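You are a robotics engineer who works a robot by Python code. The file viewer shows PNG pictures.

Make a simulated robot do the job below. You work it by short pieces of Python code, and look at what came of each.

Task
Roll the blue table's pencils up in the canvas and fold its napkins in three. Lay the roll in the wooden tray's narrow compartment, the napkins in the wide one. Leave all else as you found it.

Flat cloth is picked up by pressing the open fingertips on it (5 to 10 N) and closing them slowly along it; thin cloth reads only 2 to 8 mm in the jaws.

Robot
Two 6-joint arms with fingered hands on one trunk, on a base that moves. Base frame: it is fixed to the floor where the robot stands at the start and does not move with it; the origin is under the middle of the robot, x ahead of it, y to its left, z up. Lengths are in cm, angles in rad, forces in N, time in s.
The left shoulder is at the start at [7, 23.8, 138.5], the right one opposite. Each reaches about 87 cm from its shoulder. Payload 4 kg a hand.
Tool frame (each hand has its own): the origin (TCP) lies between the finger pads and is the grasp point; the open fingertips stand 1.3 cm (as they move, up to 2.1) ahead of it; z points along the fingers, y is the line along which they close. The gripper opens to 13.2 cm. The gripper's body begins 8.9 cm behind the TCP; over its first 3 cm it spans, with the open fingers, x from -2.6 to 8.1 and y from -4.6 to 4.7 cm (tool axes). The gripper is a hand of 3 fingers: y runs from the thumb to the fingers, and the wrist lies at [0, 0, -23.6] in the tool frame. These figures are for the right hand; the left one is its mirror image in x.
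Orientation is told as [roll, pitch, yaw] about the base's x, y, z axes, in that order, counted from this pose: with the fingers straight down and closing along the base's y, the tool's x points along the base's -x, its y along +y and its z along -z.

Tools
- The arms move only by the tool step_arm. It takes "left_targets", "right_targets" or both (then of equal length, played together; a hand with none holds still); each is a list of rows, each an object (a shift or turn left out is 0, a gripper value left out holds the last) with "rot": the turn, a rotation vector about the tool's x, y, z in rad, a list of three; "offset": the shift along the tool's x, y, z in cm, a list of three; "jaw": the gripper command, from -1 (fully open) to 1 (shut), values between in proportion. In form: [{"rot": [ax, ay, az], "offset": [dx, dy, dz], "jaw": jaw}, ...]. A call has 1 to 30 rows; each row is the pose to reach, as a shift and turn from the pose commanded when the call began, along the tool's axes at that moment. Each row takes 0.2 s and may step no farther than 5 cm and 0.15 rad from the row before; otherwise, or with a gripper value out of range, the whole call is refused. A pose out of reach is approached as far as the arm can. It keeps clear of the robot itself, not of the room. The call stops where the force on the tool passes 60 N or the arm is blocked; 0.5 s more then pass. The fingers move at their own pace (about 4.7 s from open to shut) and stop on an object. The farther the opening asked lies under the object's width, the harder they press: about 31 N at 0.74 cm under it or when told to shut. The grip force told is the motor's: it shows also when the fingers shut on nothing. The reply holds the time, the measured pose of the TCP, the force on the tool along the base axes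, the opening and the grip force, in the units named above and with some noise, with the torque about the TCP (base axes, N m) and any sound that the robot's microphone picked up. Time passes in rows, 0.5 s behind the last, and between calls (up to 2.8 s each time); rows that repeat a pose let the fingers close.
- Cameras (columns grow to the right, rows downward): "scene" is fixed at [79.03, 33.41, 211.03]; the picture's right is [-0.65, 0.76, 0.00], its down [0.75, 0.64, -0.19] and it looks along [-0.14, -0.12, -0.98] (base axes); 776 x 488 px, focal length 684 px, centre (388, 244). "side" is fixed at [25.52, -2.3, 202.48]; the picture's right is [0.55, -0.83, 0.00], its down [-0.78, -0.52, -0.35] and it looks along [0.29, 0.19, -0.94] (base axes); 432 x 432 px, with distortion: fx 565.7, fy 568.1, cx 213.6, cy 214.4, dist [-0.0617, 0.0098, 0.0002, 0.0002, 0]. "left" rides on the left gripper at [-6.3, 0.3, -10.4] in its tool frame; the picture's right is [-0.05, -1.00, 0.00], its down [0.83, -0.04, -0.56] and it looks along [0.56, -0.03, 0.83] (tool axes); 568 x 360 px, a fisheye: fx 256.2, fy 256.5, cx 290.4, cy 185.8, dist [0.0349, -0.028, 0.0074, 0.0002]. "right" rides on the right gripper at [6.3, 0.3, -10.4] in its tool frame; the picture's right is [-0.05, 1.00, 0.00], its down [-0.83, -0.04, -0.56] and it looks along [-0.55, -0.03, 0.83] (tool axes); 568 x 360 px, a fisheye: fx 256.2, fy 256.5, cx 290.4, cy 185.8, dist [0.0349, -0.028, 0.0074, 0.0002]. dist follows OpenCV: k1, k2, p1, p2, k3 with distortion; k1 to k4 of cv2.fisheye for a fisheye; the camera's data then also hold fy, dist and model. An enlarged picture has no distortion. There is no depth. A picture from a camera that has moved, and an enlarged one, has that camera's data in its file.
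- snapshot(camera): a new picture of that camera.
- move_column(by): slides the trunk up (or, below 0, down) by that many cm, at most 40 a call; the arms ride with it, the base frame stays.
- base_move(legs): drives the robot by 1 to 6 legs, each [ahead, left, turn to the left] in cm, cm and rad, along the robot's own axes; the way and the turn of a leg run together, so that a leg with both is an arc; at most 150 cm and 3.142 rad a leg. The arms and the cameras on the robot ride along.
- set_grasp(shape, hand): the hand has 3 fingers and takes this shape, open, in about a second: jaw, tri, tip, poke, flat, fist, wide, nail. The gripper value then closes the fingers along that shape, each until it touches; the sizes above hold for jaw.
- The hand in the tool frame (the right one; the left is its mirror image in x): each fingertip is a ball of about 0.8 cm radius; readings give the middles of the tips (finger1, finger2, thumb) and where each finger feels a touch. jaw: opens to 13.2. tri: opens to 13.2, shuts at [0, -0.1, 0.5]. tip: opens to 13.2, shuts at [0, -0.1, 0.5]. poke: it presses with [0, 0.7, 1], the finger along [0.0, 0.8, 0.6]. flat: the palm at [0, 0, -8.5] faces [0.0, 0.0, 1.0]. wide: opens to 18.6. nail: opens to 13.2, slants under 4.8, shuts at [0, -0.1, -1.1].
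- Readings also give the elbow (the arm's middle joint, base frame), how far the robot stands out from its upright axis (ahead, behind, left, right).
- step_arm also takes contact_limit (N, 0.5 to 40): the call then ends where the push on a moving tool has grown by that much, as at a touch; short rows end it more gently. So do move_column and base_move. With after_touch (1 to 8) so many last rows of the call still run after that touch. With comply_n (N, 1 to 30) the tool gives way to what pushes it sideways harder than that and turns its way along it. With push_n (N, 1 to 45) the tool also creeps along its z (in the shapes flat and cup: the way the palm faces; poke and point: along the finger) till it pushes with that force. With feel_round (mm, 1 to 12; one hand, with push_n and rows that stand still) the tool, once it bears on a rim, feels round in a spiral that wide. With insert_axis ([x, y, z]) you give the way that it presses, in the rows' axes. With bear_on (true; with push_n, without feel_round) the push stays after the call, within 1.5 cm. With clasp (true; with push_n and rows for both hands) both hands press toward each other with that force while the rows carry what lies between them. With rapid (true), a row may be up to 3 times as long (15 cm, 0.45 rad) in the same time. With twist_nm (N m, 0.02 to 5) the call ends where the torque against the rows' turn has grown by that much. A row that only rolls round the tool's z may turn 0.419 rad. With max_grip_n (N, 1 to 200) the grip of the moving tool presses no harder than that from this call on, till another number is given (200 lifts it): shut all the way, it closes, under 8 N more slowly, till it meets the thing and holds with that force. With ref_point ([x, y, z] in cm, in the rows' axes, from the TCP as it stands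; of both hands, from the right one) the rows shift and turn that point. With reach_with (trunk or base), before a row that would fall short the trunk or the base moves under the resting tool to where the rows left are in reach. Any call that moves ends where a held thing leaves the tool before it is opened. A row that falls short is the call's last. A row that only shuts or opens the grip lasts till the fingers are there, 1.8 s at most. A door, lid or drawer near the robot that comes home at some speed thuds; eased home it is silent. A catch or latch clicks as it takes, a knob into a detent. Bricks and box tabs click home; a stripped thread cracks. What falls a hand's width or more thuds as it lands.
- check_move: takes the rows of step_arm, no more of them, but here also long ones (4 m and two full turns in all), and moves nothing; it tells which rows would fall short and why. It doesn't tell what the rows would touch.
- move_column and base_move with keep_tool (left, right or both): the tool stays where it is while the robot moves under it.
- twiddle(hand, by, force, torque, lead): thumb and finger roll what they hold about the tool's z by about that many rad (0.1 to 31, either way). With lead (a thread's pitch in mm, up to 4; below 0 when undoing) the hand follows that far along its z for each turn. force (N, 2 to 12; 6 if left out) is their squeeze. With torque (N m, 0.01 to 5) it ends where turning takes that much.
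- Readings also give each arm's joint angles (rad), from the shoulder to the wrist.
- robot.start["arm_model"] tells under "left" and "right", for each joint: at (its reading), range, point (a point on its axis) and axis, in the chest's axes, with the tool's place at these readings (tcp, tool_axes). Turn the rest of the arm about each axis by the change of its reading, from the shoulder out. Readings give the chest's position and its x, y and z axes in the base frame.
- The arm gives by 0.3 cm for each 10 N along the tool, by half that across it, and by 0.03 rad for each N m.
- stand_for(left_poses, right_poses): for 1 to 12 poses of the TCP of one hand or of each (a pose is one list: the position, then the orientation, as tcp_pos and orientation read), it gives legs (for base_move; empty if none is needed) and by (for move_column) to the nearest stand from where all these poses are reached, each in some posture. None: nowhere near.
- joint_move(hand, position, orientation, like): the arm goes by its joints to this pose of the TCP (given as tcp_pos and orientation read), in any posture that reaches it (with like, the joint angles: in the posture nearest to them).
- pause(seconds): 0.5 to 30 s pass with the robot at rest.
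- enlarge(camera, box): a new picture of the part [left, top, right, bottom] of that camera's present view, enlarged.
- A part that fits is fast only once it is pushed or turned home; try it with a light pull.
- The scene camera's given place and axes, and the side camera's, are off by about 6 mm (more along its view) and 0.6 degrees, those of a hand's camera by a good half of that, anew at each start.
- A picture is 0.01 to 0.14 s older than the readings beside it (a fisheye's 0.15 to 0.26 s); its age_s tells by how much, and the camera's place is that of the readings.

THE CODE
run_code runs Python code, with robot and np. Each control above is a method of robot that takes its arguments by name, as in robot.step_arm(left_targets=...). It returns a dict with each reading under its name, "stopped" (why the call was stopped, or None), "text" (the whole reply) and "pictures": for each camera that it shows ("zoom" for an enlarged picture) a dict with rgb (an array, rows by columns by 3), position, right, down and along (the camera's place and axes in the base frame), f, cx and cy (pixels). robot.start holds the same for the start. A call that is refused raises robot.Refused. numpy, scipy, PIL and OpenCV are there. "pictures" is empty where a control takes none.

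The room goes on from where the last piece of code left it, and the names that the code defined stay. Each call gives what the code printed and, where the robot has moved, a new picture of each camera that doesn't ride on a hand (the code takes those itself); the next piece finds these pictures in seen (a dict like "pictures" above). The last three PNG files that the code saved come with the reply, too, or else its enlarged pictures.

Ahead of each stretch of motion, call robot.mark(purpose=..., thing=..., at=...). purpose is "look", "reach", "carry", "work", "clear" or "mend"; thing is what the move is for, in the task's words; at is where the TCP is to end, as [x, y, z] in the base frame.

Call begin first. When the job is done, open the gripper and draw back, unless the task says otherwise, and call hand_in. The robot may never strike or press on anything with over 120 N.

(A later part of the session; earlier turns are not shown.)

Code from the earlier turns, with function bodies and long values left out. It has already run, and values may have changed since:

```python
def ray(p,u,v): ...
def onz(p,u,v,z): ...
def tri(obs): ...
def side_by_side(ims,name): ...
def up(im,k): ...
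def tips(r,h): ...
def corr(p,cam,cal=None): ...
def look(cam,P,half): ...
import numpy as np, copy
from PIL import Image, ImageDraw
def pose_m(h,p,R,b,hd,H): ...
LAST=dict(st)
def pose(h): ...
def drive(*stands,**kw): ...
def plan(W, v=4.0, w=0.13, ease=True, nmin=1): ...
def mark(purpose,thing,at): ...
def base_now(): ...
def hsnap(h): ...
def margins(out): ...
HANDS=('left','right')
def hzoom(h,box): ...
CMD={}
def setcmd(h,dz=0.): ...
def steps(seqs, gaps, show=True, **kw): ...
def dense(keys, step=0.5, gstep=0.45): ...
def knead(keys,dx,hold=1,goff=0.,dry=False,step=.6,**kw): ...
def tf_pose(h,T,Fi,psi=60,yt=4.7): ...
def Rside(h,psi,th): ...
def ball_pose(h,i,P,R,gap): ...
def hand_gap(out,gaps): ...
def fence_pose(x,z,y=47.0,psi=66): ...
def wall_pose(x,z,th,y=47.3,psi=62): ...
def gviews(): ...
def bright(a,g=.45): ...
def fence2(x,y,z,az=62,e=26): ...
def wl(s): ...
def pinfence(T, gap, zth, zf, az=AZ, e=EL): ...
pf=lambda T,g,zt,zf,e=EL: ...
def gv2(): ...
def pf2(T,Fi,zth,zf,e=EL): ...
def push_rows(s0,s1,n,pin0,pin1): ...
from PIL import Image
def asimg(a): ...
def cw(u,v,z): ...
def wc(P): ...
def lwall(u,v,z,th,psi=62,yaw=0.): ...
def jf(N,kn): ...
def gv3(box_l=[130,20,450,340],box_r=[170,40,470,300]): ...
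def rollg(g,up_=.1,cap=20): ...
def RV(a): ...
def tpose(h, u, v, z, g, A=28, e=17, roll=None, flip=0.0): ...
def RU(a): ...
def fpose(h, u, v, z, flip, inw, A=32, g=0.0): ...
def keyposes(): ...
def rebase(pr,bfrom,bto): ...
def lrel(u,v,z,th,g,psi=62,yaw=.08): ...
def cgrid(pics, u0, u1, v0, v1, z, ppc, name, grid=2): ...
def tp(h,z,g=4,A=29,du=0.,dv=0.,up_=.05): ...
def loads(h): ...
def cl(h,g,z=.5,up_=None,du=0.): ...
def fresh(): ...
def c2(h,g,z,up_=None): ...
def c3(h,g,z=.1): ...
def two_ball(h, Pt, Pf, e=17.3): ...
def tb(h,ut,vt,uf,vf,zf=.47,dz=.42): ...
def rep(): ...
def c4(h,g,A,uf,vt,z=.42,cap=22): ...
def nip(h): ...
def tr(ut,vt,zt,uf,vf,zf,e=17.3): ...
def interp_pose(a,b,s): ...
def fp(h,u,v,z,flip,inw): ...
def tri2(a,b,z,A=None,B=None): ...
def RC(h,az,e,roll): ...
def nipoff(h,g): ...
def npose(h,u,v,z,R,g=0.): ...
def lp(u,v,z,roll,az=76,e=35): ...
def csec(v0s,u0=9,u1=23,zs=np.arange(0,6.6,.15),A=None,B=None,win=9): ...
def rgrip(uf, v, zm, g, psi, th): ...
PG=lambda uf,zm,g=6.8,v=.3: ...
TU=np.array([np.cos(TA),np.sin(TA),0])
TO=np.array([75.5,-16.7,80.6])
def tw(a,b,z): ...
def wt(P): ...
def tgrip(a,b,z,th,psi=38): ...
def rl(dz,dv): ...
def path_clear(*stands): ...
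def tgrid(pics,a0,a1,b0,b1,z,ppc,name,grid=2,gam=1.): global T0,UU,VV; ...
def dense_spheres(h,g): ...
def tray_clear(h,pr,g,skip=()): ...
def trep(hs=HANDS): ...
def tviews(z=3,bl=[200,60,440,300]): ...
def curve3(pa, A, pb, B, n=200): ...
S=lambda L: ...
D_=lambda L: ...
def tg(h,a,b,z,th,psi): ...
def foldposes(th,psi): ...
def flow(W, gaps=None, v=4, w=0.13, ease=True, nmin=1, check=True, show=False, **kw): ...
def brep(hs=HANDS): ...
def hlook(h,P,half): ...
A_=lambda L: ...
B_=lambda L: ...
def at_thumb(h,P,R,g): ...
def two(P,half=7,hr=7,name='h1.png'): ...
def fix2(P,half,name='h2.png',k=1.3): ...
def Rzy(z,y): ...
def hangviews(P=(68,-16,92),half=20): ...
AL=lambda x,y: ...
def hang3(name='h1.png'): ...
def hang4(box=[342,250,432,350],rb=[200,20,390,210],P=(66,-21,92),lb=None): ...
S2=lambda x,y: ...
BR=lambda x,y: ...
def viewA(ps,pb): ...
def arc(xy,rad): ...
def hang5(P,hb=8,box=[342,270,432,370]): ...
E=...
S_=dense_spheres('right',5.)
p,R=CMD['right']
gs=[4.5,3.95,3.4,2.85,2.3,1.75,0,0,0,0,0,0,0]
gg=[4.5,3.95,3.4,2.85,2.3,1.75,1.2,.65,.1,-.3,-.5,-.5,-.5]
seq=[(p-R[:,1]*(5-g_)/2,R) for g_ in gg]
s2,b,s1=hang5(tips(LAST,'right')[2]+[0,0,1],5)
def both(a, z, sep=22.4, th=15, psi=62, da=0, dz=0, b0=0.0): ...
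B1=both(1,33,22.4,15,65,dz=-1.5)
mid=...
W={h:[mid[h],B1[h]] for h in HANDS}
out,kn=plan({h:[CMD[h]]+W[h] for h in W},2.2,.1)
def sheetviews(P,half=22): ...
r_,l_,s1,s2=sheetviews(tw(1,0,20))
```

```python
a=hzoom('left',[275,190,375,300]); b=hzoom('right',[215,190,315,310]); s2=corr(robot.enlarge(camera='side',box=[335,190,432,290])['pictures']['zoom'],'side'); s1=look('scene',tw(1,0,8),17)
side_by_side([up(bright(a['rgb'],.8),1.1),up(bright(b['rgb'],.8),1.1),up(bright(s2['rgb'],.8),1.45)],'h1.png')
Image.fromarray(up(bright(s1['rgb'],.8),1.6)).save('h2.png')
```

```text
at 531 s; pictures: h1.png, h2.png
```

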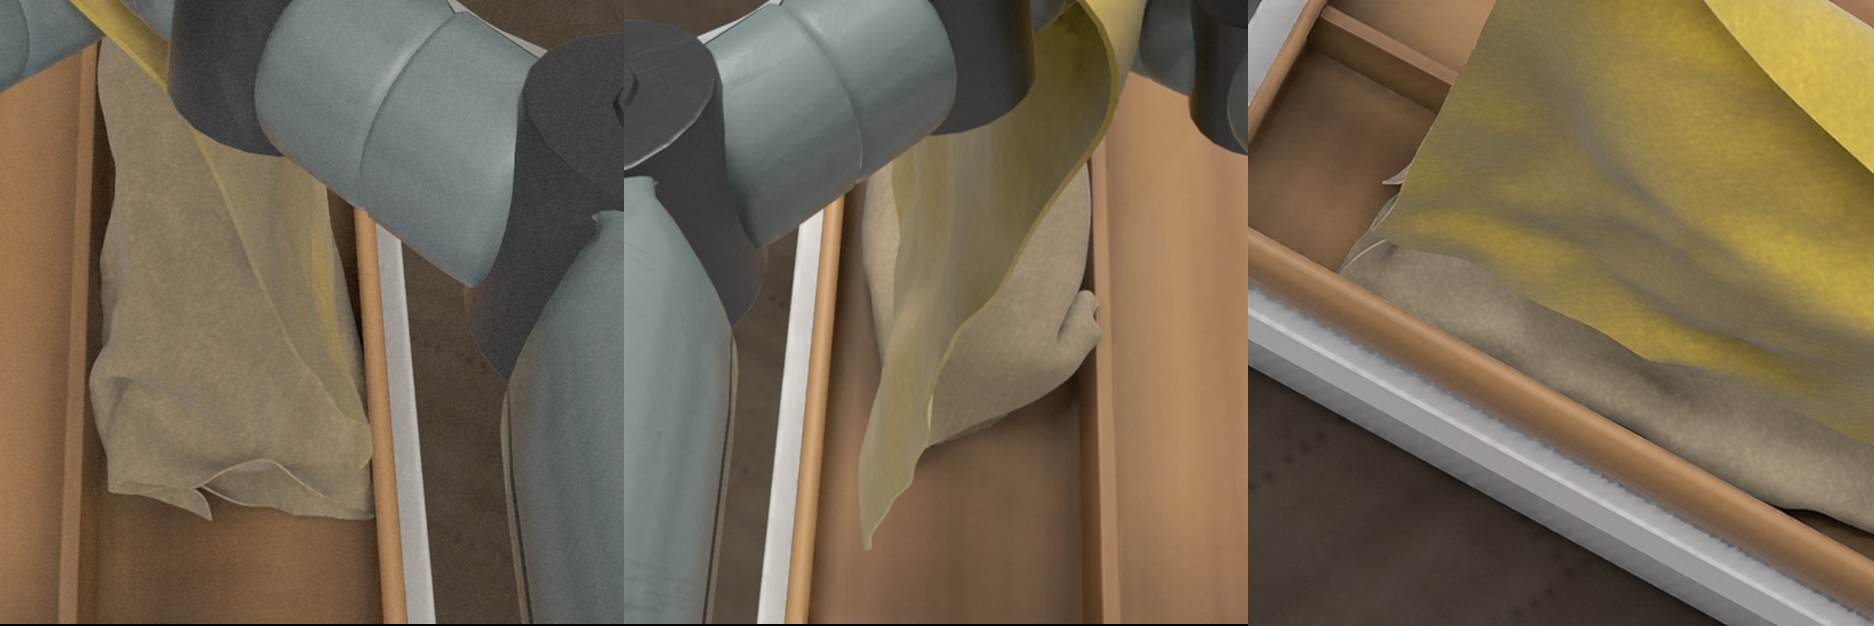

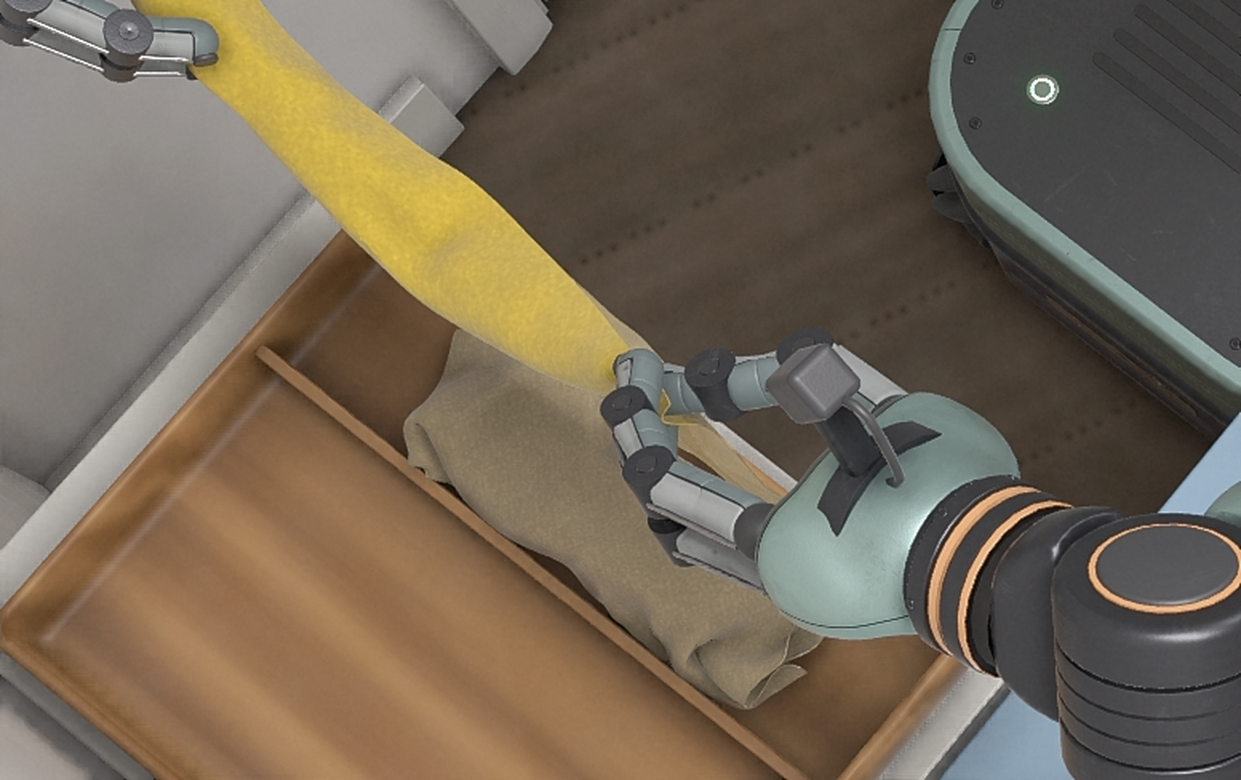

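```python
PL,e=tri([(a,371/1.1,462/1.1),(s2,(1370-1248)/1.45,237/1.45)]); print('bottom left',wt(PL),e)
def ona(p,u,v,a0):
    o,d=ray(p,u,v); s=(a0-(o-TO)@TU)/(d@TU); return o+s*d
for px in [(1370,237),(1470,260),(1560,310),(1660,360),(1780,390),(1874,435)]:
    print([wt(ona(s2,(px[0]-1248)/1.45,px[1]/1.45,a0))[0].tolist() for a0 in (0.5,1.2)])
for z in (5,6,7,8): print(z,wt(onz(b,(868-624)/1.1,548/1.1,TO[2]+z)))
print(wt(tips(LAST,'left')),wt(tips(LAST,'right')))
```

```text
bottom left [[-0.43 11.52  7.86]] [0.13, 0.13]
[[0.5, 11.31, 5.81], [1.2, 11.23, 4.18]]
[[0.5, 8.12, 8.09], [1.2, 8.0, 6.48]]
[[0.5, 4.71, 7.89], [1.2, 4.54, 6.28]]
[[0.5, 1.09, 8.09], [1.2, 0.87, 6.48]]
[[0.5, -2.4, 10.49], [1.2, -2.67, 8.92]]
[[0.5, -5.6, 10.79], [1.2, -5.92, 9.23]]
5 [[  0.91 -14.68   5.  ]]
6 [[  0.84 -14.79   6.  ]]
7 [[  0.77 -14.89   7.  ]]
8 [[  0.7 -15.    8. ]]
[[ 0.7  10.52 34.81]
 [ 1.61 11.37 32.78]
 [ 0.58 11.17 33.58]] [[  1.03 -10.54  33.25]
 [  1.52 -11.65  31.14]
 [  0.81 -11.31  32.24]]
at 531 s; pictures: none, as the robot has not moved
```

```python
def simfold(path,c=2.2,muf=.6,muc=.6,n=25,dt=3e-4,snap=None,release=True,plast=None,top=2):
    # path: rows (t,a,z,lean deg) of the nip; node 0 is the lower edge, node n the nip; returns shapes at the path's times
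    path=np.array(path,float); N=n+1+top; B=981*c**3; ks=2e6; kc=3e5; th=.25
    X=np.c_[np.full(N,path[0,1]),path[0,2]-(n-np.arange(N))]; V=np.zeros_like(X); bf=np.zeros(N); bs=np.zeros(N); k0=np.zeros(N-2)
    I=np.arange(N); mask=np.abs(I[:,None]-(I[None,:-1]+.5))<2.1
    T=path[-1,0]+(1.2 if release else 0); shapes=[]; nxt=0; ts=np.arange(0,T,dt)
    PA=[np.interp(ts,path[:,0],path[:,k]) for k in (1,2,3)]
    for it,t in enumerate(ts):
        E=X[1:]-X[:-1]; l=np.hypot(E[:,0],E[:,1]); U=E/l[:,None]; Nn=np.c_[-U[:,1],U[:,0]]; dV=V[1:]-V[:-1]
        f=(ks*(l-1)+300*(dV*U).sum(1))[:,None]*U
        ang=np.arctan2(U[:-1,0]*U[1:,1]-U[:-1,1]*U[1:,0],(U[:-1]*U[1:]).sum(1)); om=(dV*Nn).sum(1)/l
        if plast: k0+=np.sign(ang-k0)*np.maximum(np.abs(ang-k0)-plast,0)
        M=B*(ang-k0)+60*(om[1:]-om[:-1]); q=np.zeros(N-1); q[1:]+=M; q[:-1]-=M; f=f+(q/l)[:,None]*Nn
        F=np.zeros_like(X); F[:-1]+=f; F[1:]-=f; F[:,1]-=981; F-=6*V
        pen=np.maximum(.1-X[:,1],0); fn=np.maximum(kc*pen-(pen>0)*200*V[:,1],0); bf+=V[:,0]*dt; lim=muf*fn/1e5; bf=np.clip(bf,-lim,lim); F[:,1]+=fn; F[:,0]-=1e5*bf
        if it%20==0:
            D=X[:,None]-X[None,:-1]; s=np.clip((D*E[None]).sum(2)/l**2,0,1); d=np.linalg.norm(D-s[...,None]*E[None],axis=2); d[mask]=9; J=d.argmin(1); act=np.nonzero(d[I,J]<.6)[0]; J=J[act]; z_=np.ones(N,bool); z_[act]=False; bs[z_]=0
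        if len(act):
            D=X[act]-X[J]; s=np.clip((D*E[J]).sum(1)/l[J]**2,0,1); Rr=D-s[:,None]*E[J]; d=np.hypot(Rr[:,0],Rr[:,1])+1e-9; nn=Rr/d[:,None]; vr=V[act]-V[J]*(1-s[:,None])-V[J+1]*s[:,None]
            pen=np.maximum(th-d,0); fn=np.maximum(1e5*pen-(pen>0)*100*(vr*nn).sum(1),0); tt=np.c_[-nn[:,1],nn[:,0]]; b_=bs[act]+(vr*tt).sum(1)*dt; lim=muc*fn/5e4; b_=np.clip(b_,-lim,lim); bs[act]=b_
            G=fn[:,None]*nn-5e4*b_[:,None]*tt; F[act]+=G; np.add.at(F,J,-G*(1-s[:,None])); np.add.at(F,J+1,-G*s[:,None])
        V+=F*dt; X+=V*dt
        if t<=path[-1,0]:
            le=np.radians(PA[2][it]); P=np.array([PA[0][it],PA[1][it]]); d_=np.array([np.sin(le),-np.cos(le)]); X[n]=P; X[n+1]=P-d_; V[n]=V[n+1]=0
        if nxt<len(path) and t>=path[nxt,0]-dt*1.5: shapes.append(X.copy()); nxt+=1
    shapes.append(X.copy()); return shapes
def drawsh(rows,name,s=11):
    Wd=max(len(r) for r in rows)*22*s; im=Image.new('RGB',(Wd,len(rows)*20*s),'white'); d=ImageDraw.Draw(im)
    for j,r in enumerate(rows):
        for i,X in enumerate(r):
            o=lambda a,z:((a-6)*s+i*22*s,(j+1)*20*s-z*s-8)
            d.line([o(9.1,2.7),o(9.1,0),o(25.3,0),o(25.3,3.4)],fill='brown'); d.line([o(*x) for x in X if x[1]<19],fill='black',width=2)
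            for k in (9,18): 
                if X[k,1]<19: x,y=o(*X[k]); d.ellipse([x-3,y-3,x+3,y+3],fill='red')
    im.save(name)
import time
def mkpath(pts,v=8):
    pts=np.array(pts,float); t=np.r_[0,np.cumsum(np.linalg.norm(np.diff(pts[:,:2],axis=0),axis=1)/v)]; return np.c_[t,pts]
pts=[(22,25.3,15),(17,22.5,15),(12.5,17,15),(13.5,13.5,15),(19,10.5,15),(21,8.5,15),(18.5,6.5,30),(14.5,3.5,50)]
t0=time.time(); R_=[simfold(mkpath(pts),c=c_) for c_ in (1.5,2.0,2.5)]; print(time.time()-t0); drawsh([r[1:] for r in R_],'sim.png')
```

```text
4.161077260971069
at 531 s; pictures: sim.png
```

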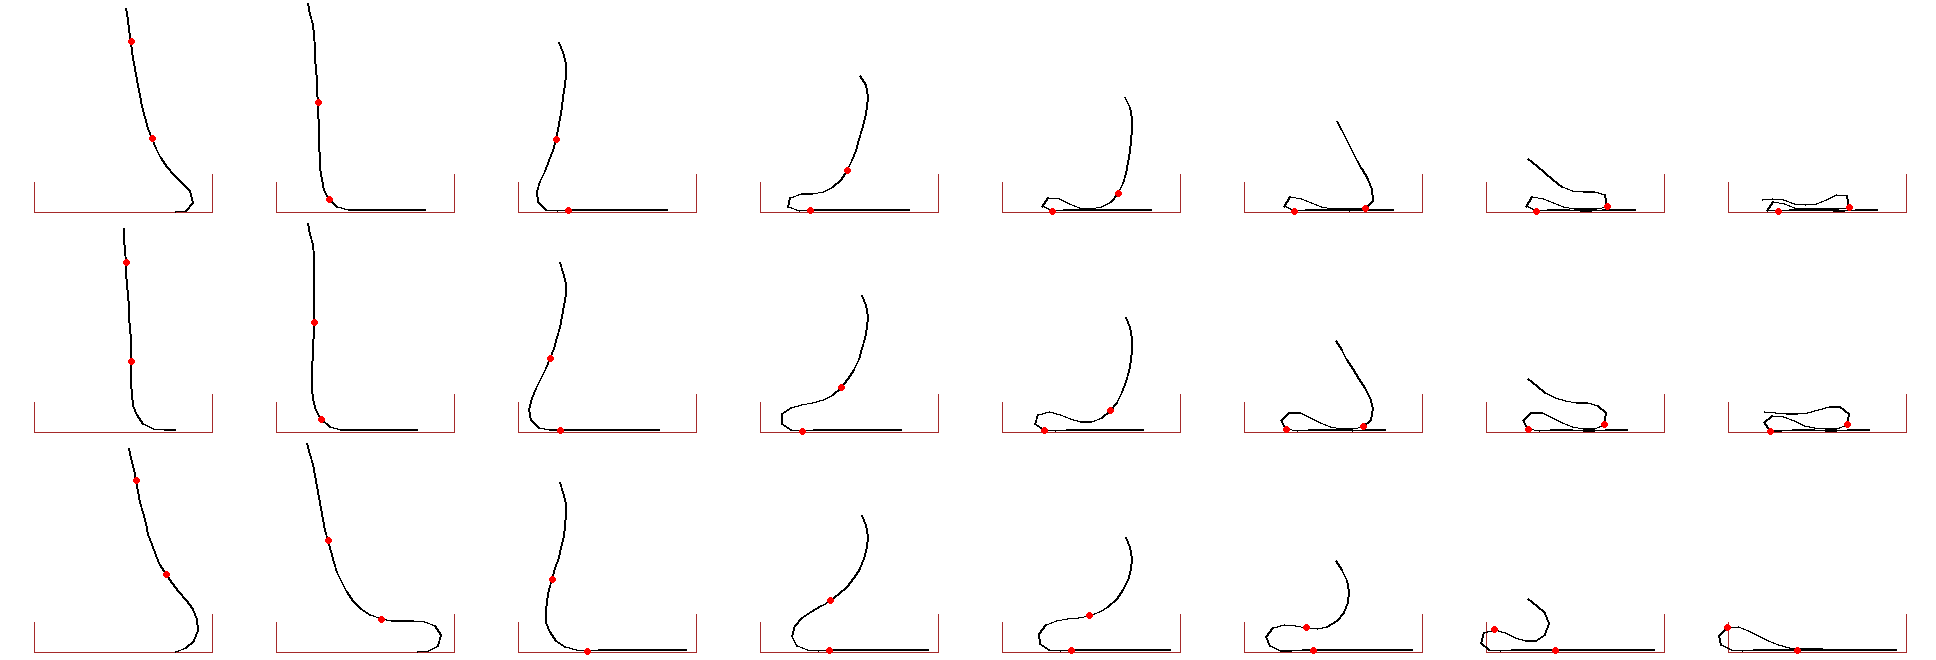

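```python
b0=base_now(); print(b0)
KP=[(22.5,26.5,20),(12.5,17,15),(21.5,9,10),(18.5,6.5,30),(14,3.5,45)]
for psi in (50,60):
  for bx in (26,30,33,36):
    for H in (131.5,126):
        row=[]
        for a_,z_,th in KP:
            B_=both(a_,z_,22.4,th,psi,dz=-2.5,b0=.8); row.append([round(float(pose_m(h,*B_[h],(bx,b0[1]+.034*(bx-26)),b0[2],H)),2) for h in HANDS])
        print(psi,bx,H,row)
  print([[tray_clear(h,both(a_,z_,22.4,th,psi,b0=.8)[h],0.)[:2] for h in HANDS] for a_,z_,th in KP])
print(path_clear((33,-25.5,.034)),path_clear((34,-25.8,.034)))
```

```text
[ 25.63  -25.303   0.037]
50 26 131.5 [[0.27, 0.28], [0.39, 0.21], [-1.2, -1.21], [0.22, 0.18], [0.44, 0.17]]
50 26 126 [[0.31, 0.29], [0.31, 0.22], [-1.11, -1.11], [0.39, 0.24], [0.48, 0.16]]
50 30 131.5 [[0.36, 0.25], [0.37, 0.17], [-1.02, -1.03], [0.44, 0.2], [0.45, 0.14]]
50 30 126 [[0.29, 0.26], [0.29, 0.18], [0.25, 0.25], [0.51, 0.19], [0.48, 0.12]]
50 33 131.5 [[0.32, 0.23], [0.37, 0.14], [0.3, 0.25], [0.48, 0.16], [0.46, 0.12]]
50 33 126 [[0.25, 0.24], [0.3, 0.15], [0.4, 0.24], [0.51, 0.15], [0.5, 0.11]]
50 36 131.5 [[0.31, 0.21], [0.39, 0.11], [0.45, 0.22], [0.48, 0.14], [0.49, 0.11]]
50 36 126 [[0.23, 0.22], [0.32, 0.12], [0.37, 0.21], [0.52, 0.13], [0.54, 0.11]]
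[[(0.57, 'wall'), (0.57, 'wall')], [(10.3, 'wall'), (10.3, 'wall')], [(1.05, 'wall'), (1.05, 'wall')], [(2.62, 'lend'), (3.23, 'rend')], [(-1.05, 'div'), (-1.05, 'div')]]
60 26 131.5 [[-1.02, 0.13], [0.38, 0.27], [-1.32, -1.31], [-1.11, -1.11], [0.16, 0.15]]
60 26 126 [[0.13, 0.25], [0.32, 0.27], [-1.22, -1.2], [0.11, 0.15], [0.4, 0.24]]
60 30 131.5 [[0.36, 0.3], [0.37, 0.23], [-1.14, -1.14], [0.2, 0.21], [0.39, 0.21]]
60 30 126 [[0.3, 0.31], [0.32, 0.24], [-1.04, -1.01], [0.4, 0.26], [0.51, 0.2]]
60 33 131.5 [[0.33, 0.28], [0.38, 0.2], [-1.02, -1.0], [0.38, 0.24], [0.49, 0.18]]
60 33 126 [[0.28, 0.29], [0.34, 0.21], [0.28, 0.29], [0.52, 0.23], [0.52, 0.17]]
60 36 131.5 [[0.32, 0.27], [0.41, 0.18], [0.3, 0.27], [0.5, 0.2], [0.49, 0.17]]
60 36 126 [[0.27, 0.28], [0.37, 0.19], [0.36, 0.27], [0.54, 0.2], [0.54, 0.17]]
[[(0.31, 'wall'), (0.31, 'wall')], [(10.1, 'wall'), (10.1, 'wall')], [(0.92, 'wall'), (0.92, 'wall')], [(1.97, 'lend'), (2.51, 'rend')], [(-0.64, 'div'), (-0.64, 'div')]]
3.1 3.1
at 531 s; pictures: none, as the robot has not moved
```

```python
for th in (30,40,50): print(th,[[tray_clear(h,both(a_,27,22.4,th,55,b0=.8)[h],0.)[0] for h in HANDS] for a_ in (22,22.5,23)])
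FS=(34,-25.4,.04); assert path_clear(FS)>2.3
mark('carry','yellow napkin',tw(22.3,-10.4,26))
r=drive(FS); print(r['stopped'])
for h in HANDS: setcmd(h)
B2=both(22.3,26.6,22.5,40,55,dz=-2.4,b0=1.0)
W={h:[B2[h]] for h in HANDS}
r=flow(W,{'left':0,'right':0},v=1.6,w=.08); trep()
def foldviews(z=1,P=None):
    s1=look('scene',tw(16,0,z+3),19); l_=hsnap('left'); r_=hsnap('right')
    side_by_side([up(bright(l_['rgb'],.85),1.7),up(bright(r_['rgb'],.8),1.7)],'h1.png'); s2=corr(robot.enlarge(camera='side',box=[322,110,432,220])['pictures']['zoom'],'side')
    side_by_side([up(bright(s1['rgb'],.8),1.5),up(bright(s2['rgb'],.8),1.65)],'h2.png'); return s1,s2,l_,r_
s1,s2,l_,r_=foldviews()
```

```text
30 [[1.5, 1.5], [1.0, 1.0], [0.5, 0.5]]
40 [[2.14, 2.14], [1.64, 1.64], [1.14, 1.14]]
50 [[2.84, 2.84], [2.34, 2.34], [1.84, 1.84]]
l [84.2, -5.22, 114.49] [0.564, -1.066, -2.025] F [-1.0, -0.4, -0.2] gap 0.0 grip 31.1
r [85.36, -28.2, 112.98] [0.578, 1.066, -0.998] F [-0.3, 0.4, -0.7] gap 0.0 grip 31.5
base [34.02, -25.5, 0.041] chest [34.38, -25.4, 131.52]
None
11 rows {'left': (0.41, 0, 0.01), 'right': (0.18, 10, 0.01)}
left None tcp [96.92, -3.01, 108.59] gap 0.0 grip 30.6 tips [[96.5, -4.2, 109.1], [98.0, -2.8, 107.8], [96.7, -3.3, 108.2]] F [-1.6, -0.1, -0.6]
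right None tcp [98.06, -26.19, 106.2] gap 0.0 grip 30.7 tips [[97.7, -25.0, 106.8], [99.1, -26.5, 105.3], [98.0, -26.0, 106.0]] F [-0.6, -0.4, -0.6]
left None gap 0.0 grip 30.6 [[21.63, 11.5, 28.54], [23.2, 12.73, 27.23], [21.87, 12.36, 27.57]] F [-1.6, -0.1, -0.6]
right None gap 0.0 grip 30.7 [[21.79, -9.4, 26.18], [23.07, -10.9, 24.74], [22.02, -10.34, 25.39]] F [-0.6, -0.4, -0.6]
at 536 s; pictures: scene, side, h1.png, h2.png
```

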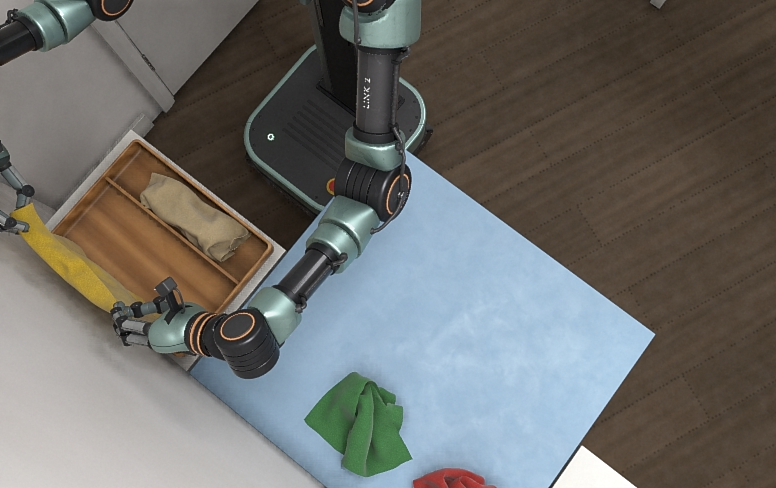

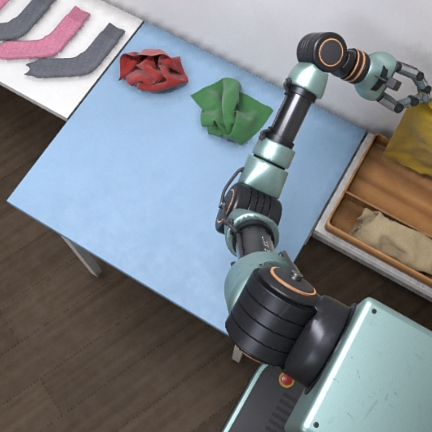

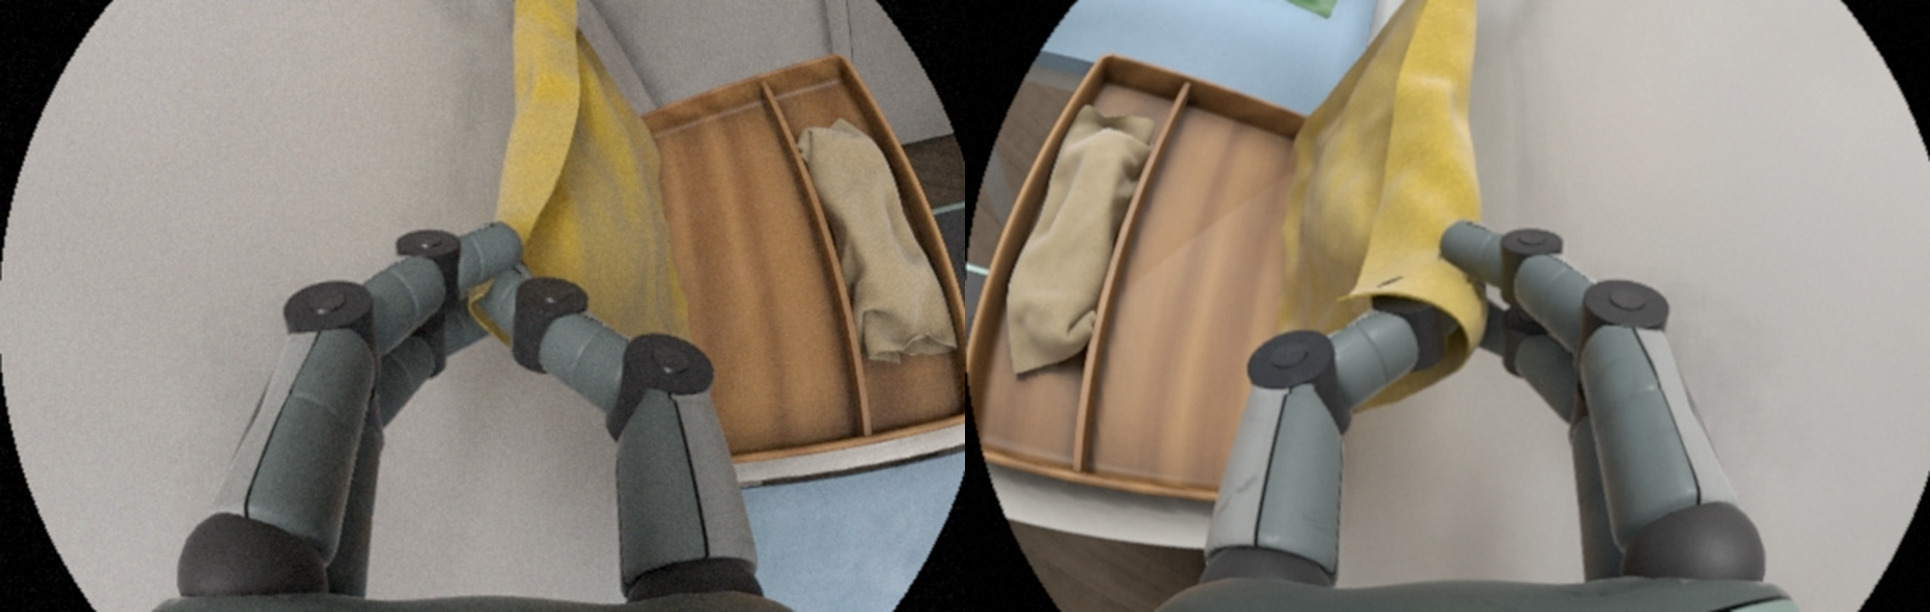

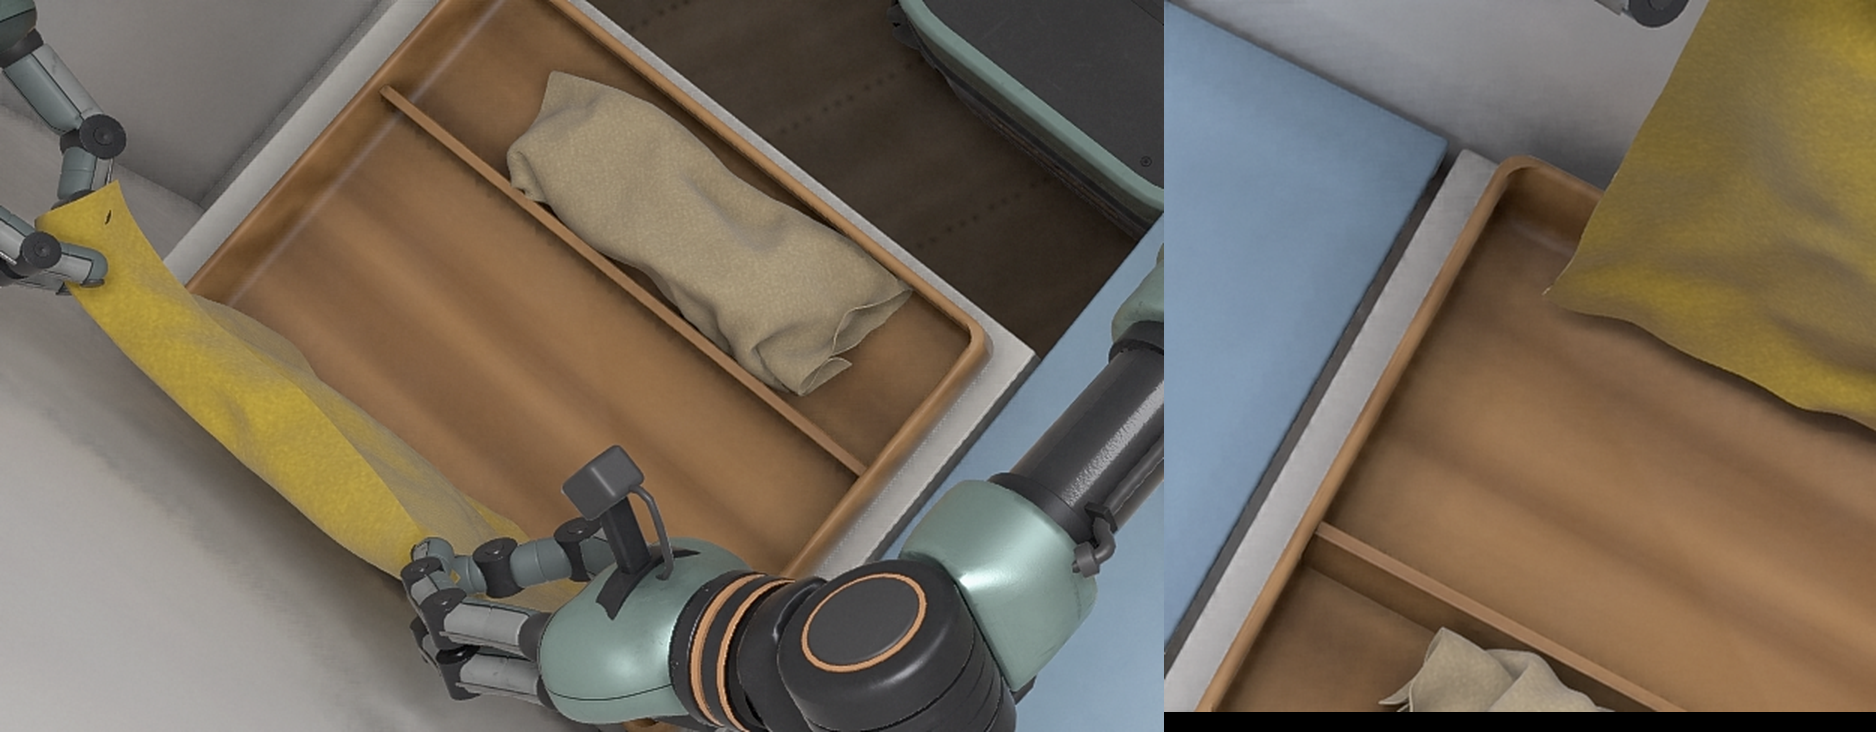

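```python
def edgeviews(lb=[330,40,490,230],rb=[110,40,270,230]):
    a=hzoom('left',lb); b=hzoom('right',rb); s1=look('scene',tw(18,0,2),16); s2=corr(robot.enlarge(camera='side',box=[362,125,432,195])['pictures']['zoom'],'side')
    side_by_side([up(bright(a['rgb'],.8),1.5),up(bright(b['rgb'],.8),1.5)],'h1.png'); side_by_side([up(bright(s1['rgb'],.8),1.5),up(bright(s2['rgb'],.8),1.5)],'h2.png'); return a,b,s1,s2
a,b,s1,s2=edgeviews()
```

```text
at 537 s; pictures: h1.png, h2.png
```

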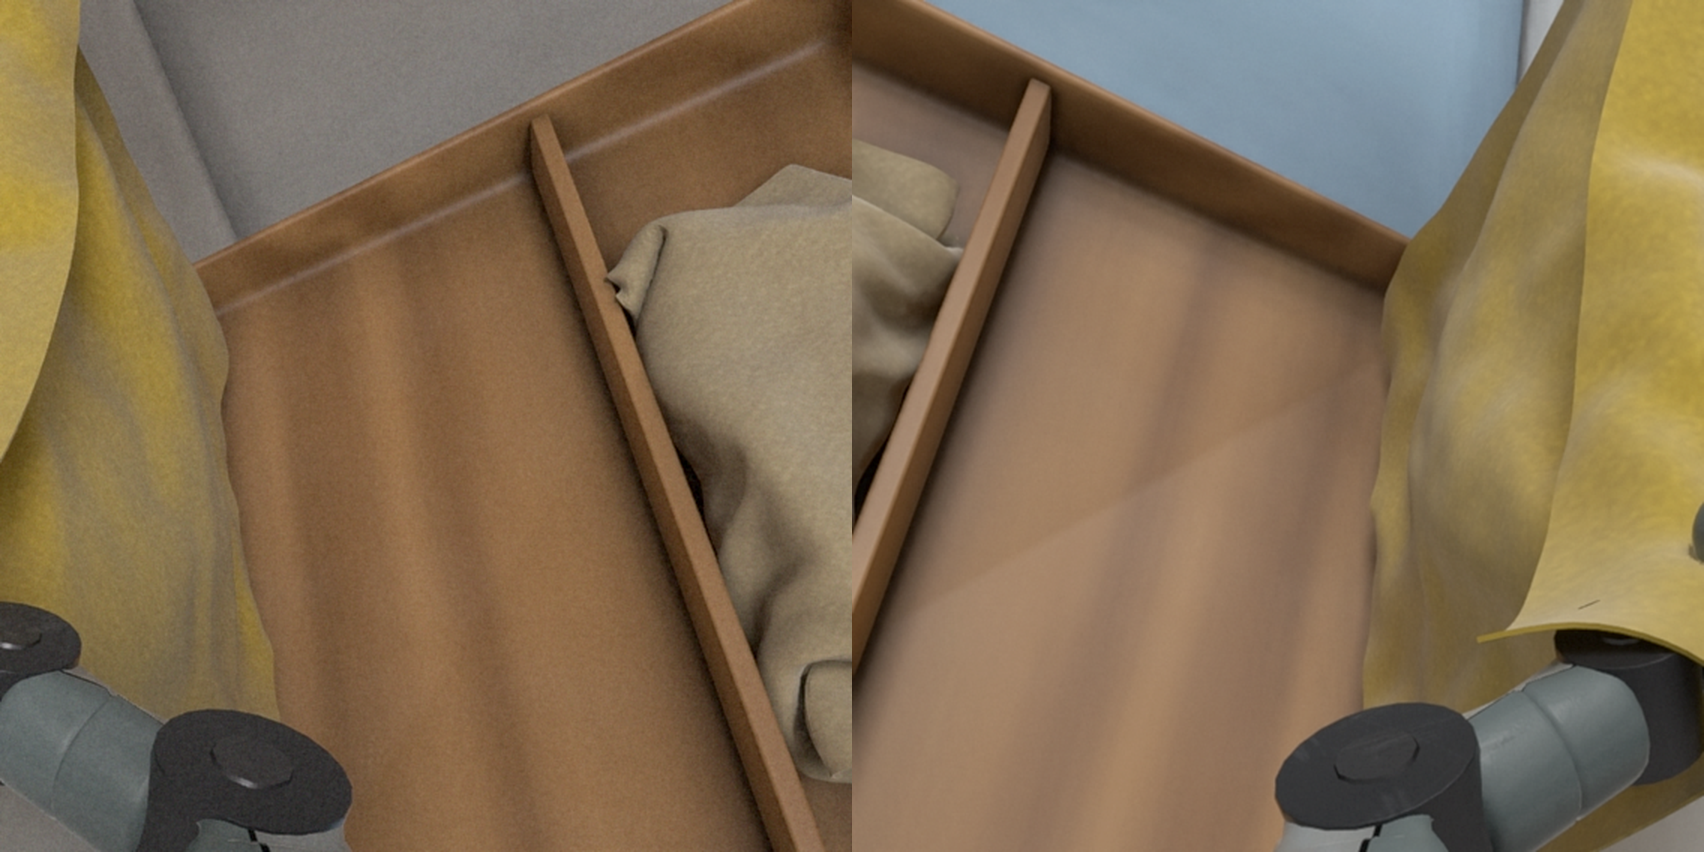

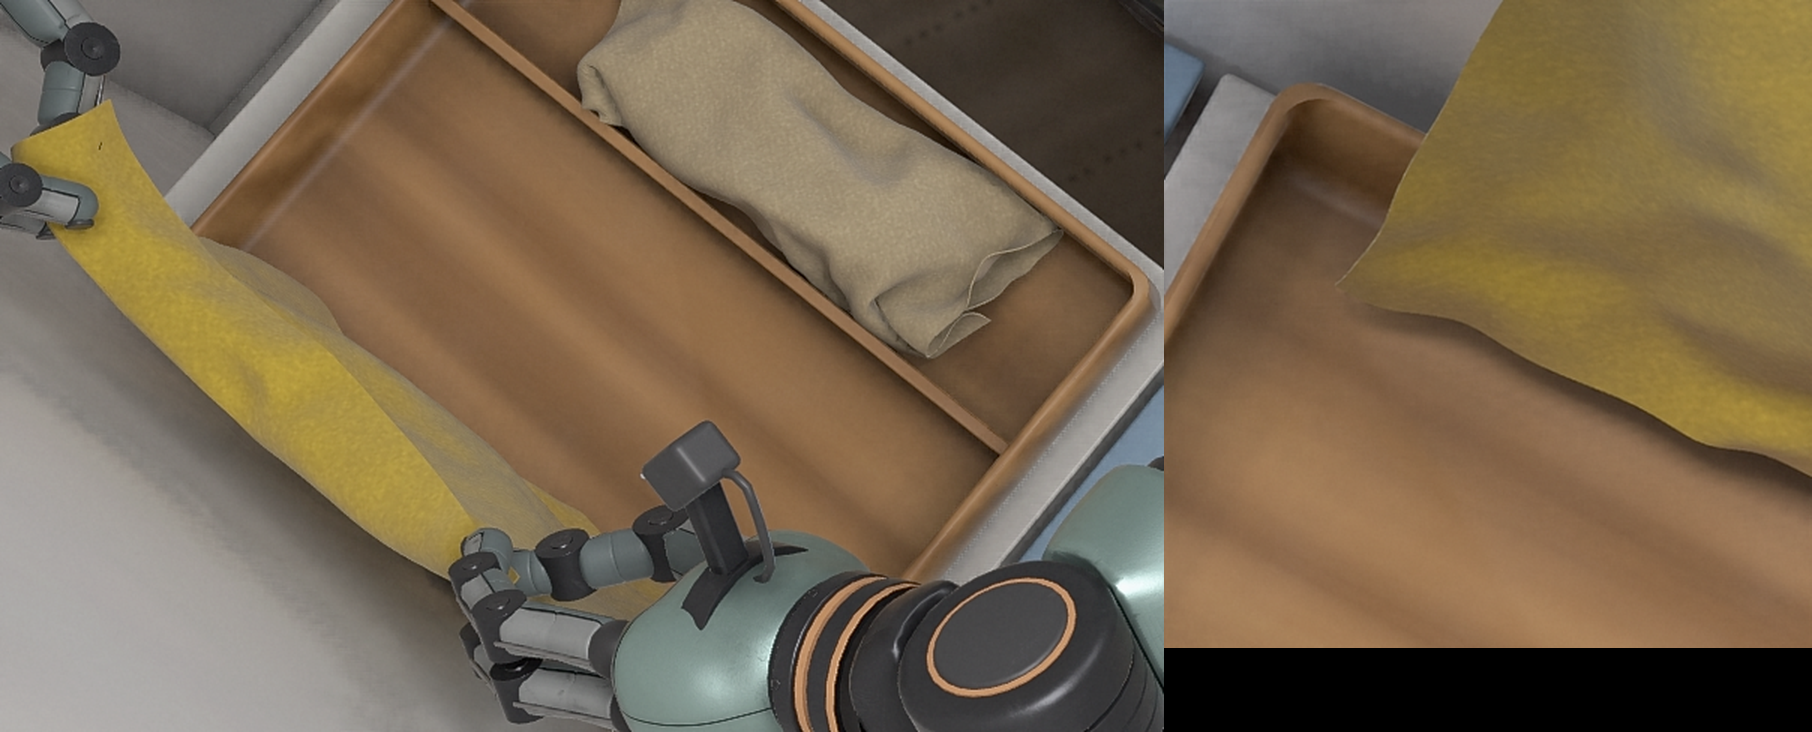

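```python
for z in (0,1,2):
    print(z,'side',[wt(onz(s2,(x-1164)/1.5,y/1.5,TO[2]+z))[0,:2].round(1).tolist() for x,y in [(1337,287),(1460,322),(1580,383),(1705,445),(1810,472)]])
    print(z,'scene',[wt(onz(s1,x/1.5,y/1.5,TO[2]+z))[0,:2].round(1).tolist() for x,y in [(205,238),(310,290),(345,337),(460,410),(520,475),(585,517)]])
    print(z,'left',[wt(onz(a,x/1.5,y/1.5,TO[2]+z))[0,:2].round(1).tolist() for x,y in [(195,265),(228,355),(222,410),(238,510),(272,650)]])
    print(z,'right',[wt(onz(b,(x-852)/1.5,y/1.5,TO[2]+z))[0,:2].round(1).tolist() for x,y in [(1386,300),(1388,385),(1372,500),(1374,560),(1364,690)]])
```

```text
0 side [[22.9, 13.2], [23.6, 10.0], [23.6, 6.6], [23.6, 3.0], [24.2, 0.4]]
0 scene [[23.5, -18.8], [22.4, -13.5], [23.0, -10.8], [22.3, -4.5], [22.8, -0.5], [22.5, 3.0]]
0 left [[23.4, -20.8], [22.4, -13.9], [23.1, -10.6], [23.0, -4.6], [22.5, 3.0]]
0 right [[21.8, 16.3], [22.4, 11.6], [22.4, 5.4], [22.8, 2.6], [23.1, -3.3]]
1 side [[22.3, 13.3], [23.0, 10.1], [23.0, 6.7], [23.0, 3.2], [23.6, 0.5]]
1 scene [[23.3, -18.3], [22.2, -13.0], [22.8, -10.3], [22.2, -4.1], [22.7, -0.1], [22.3, 3.4]]
1 left [[23.2, -19.8], [22.2, -13.0], [22.9, -9.9], [22.8, -4.0], [22.3, 3.4]]
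1 right [[21.6, 15.3], [22.2, 10.8], [22.2, 4.8], [22.6, 2.0], [22.9, -3.6]]
2 side [[21.7, 13.3], [22.4, 10.1], [22.4, 6.7], [22.4, 3.3], [23.0, 0.6]]
2 scene [[23.2, -17.7], [22.1, -12.5], [22.7, -9.9], [22.0, -3.7], [22.6, 0.3], [22.2, 3.7]]
2 left [[23.0, -18.7], [22.0, -12.2], [22.7, -9.1], [22.6, -3.4], [22.1, 3.8]]
2 right [[21.4, 14.4], [22.0, 10.0], [22.0, 4.2], [22.4, 1.5], [22.6, -4.0]]
at 537 s; pictures: none, as the robot has not moved
```

```python
FP=dict(sep=22.5,psi=55,dz=-2.2,b0=1.0)
def lay(pts,v=1.0,**kw):
    # pts: (a,z,lean[,dict])
    Bs=[both(p[0],p[1],th=p[2],**{**FP,**(p[3] if len(p)>3 else {})}) for p in pts]
    W={h:[B_[h] for B_ in Bs] for h in HANDS}
    out,kn=plan({h:[CMD[h]]+W[h] for h in W},v,.08); cl={h:min(tray_clear(h,x,0.) for x in out[h])[:2] for h in HANDS}; print('clear',cl)
    assert all(c[0]>.25 for c in cl.values())
    return flow(W,{'left':0,'right':0},v=v,w=.08,**kw)
mark('work','yellow napkin',tw(14,-10,19))
r=lay([(21.3,25.2,38),(19,24.2,34),(16.5,22.7,30)])
a,b,s1,s2=edgeviews([290,40,450,250],[130,40,290,250])
```

```text
clear {'left': (2.0, 'wall'), 'right': (2.0, 'wall')}
9 rows {'left': (0.51, 8, 0.01), 'right': (0.14, 8, 0.01)}
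left None tcp [91.22, -3.34, 104.6] gap 0.0 grip 31.1 tips [[90.9, -4.5, 105.2], [92.2, -3.2, 103.7], [91.0, -3.6, 104.3]] F [-1.2, -0.4, -0.2]
right None tcp [92.38, -26.47, 102.42] gap 0.0 grip 31.1 tips [[92.1, -25.3, 103.0], [93.2, -26.7, 101.4], [92.3, -26.2, 102.2]] F [-0.5, 0.1, -0.2]
at 539 s; pictures: scene, side, h1.png, h2.png
```

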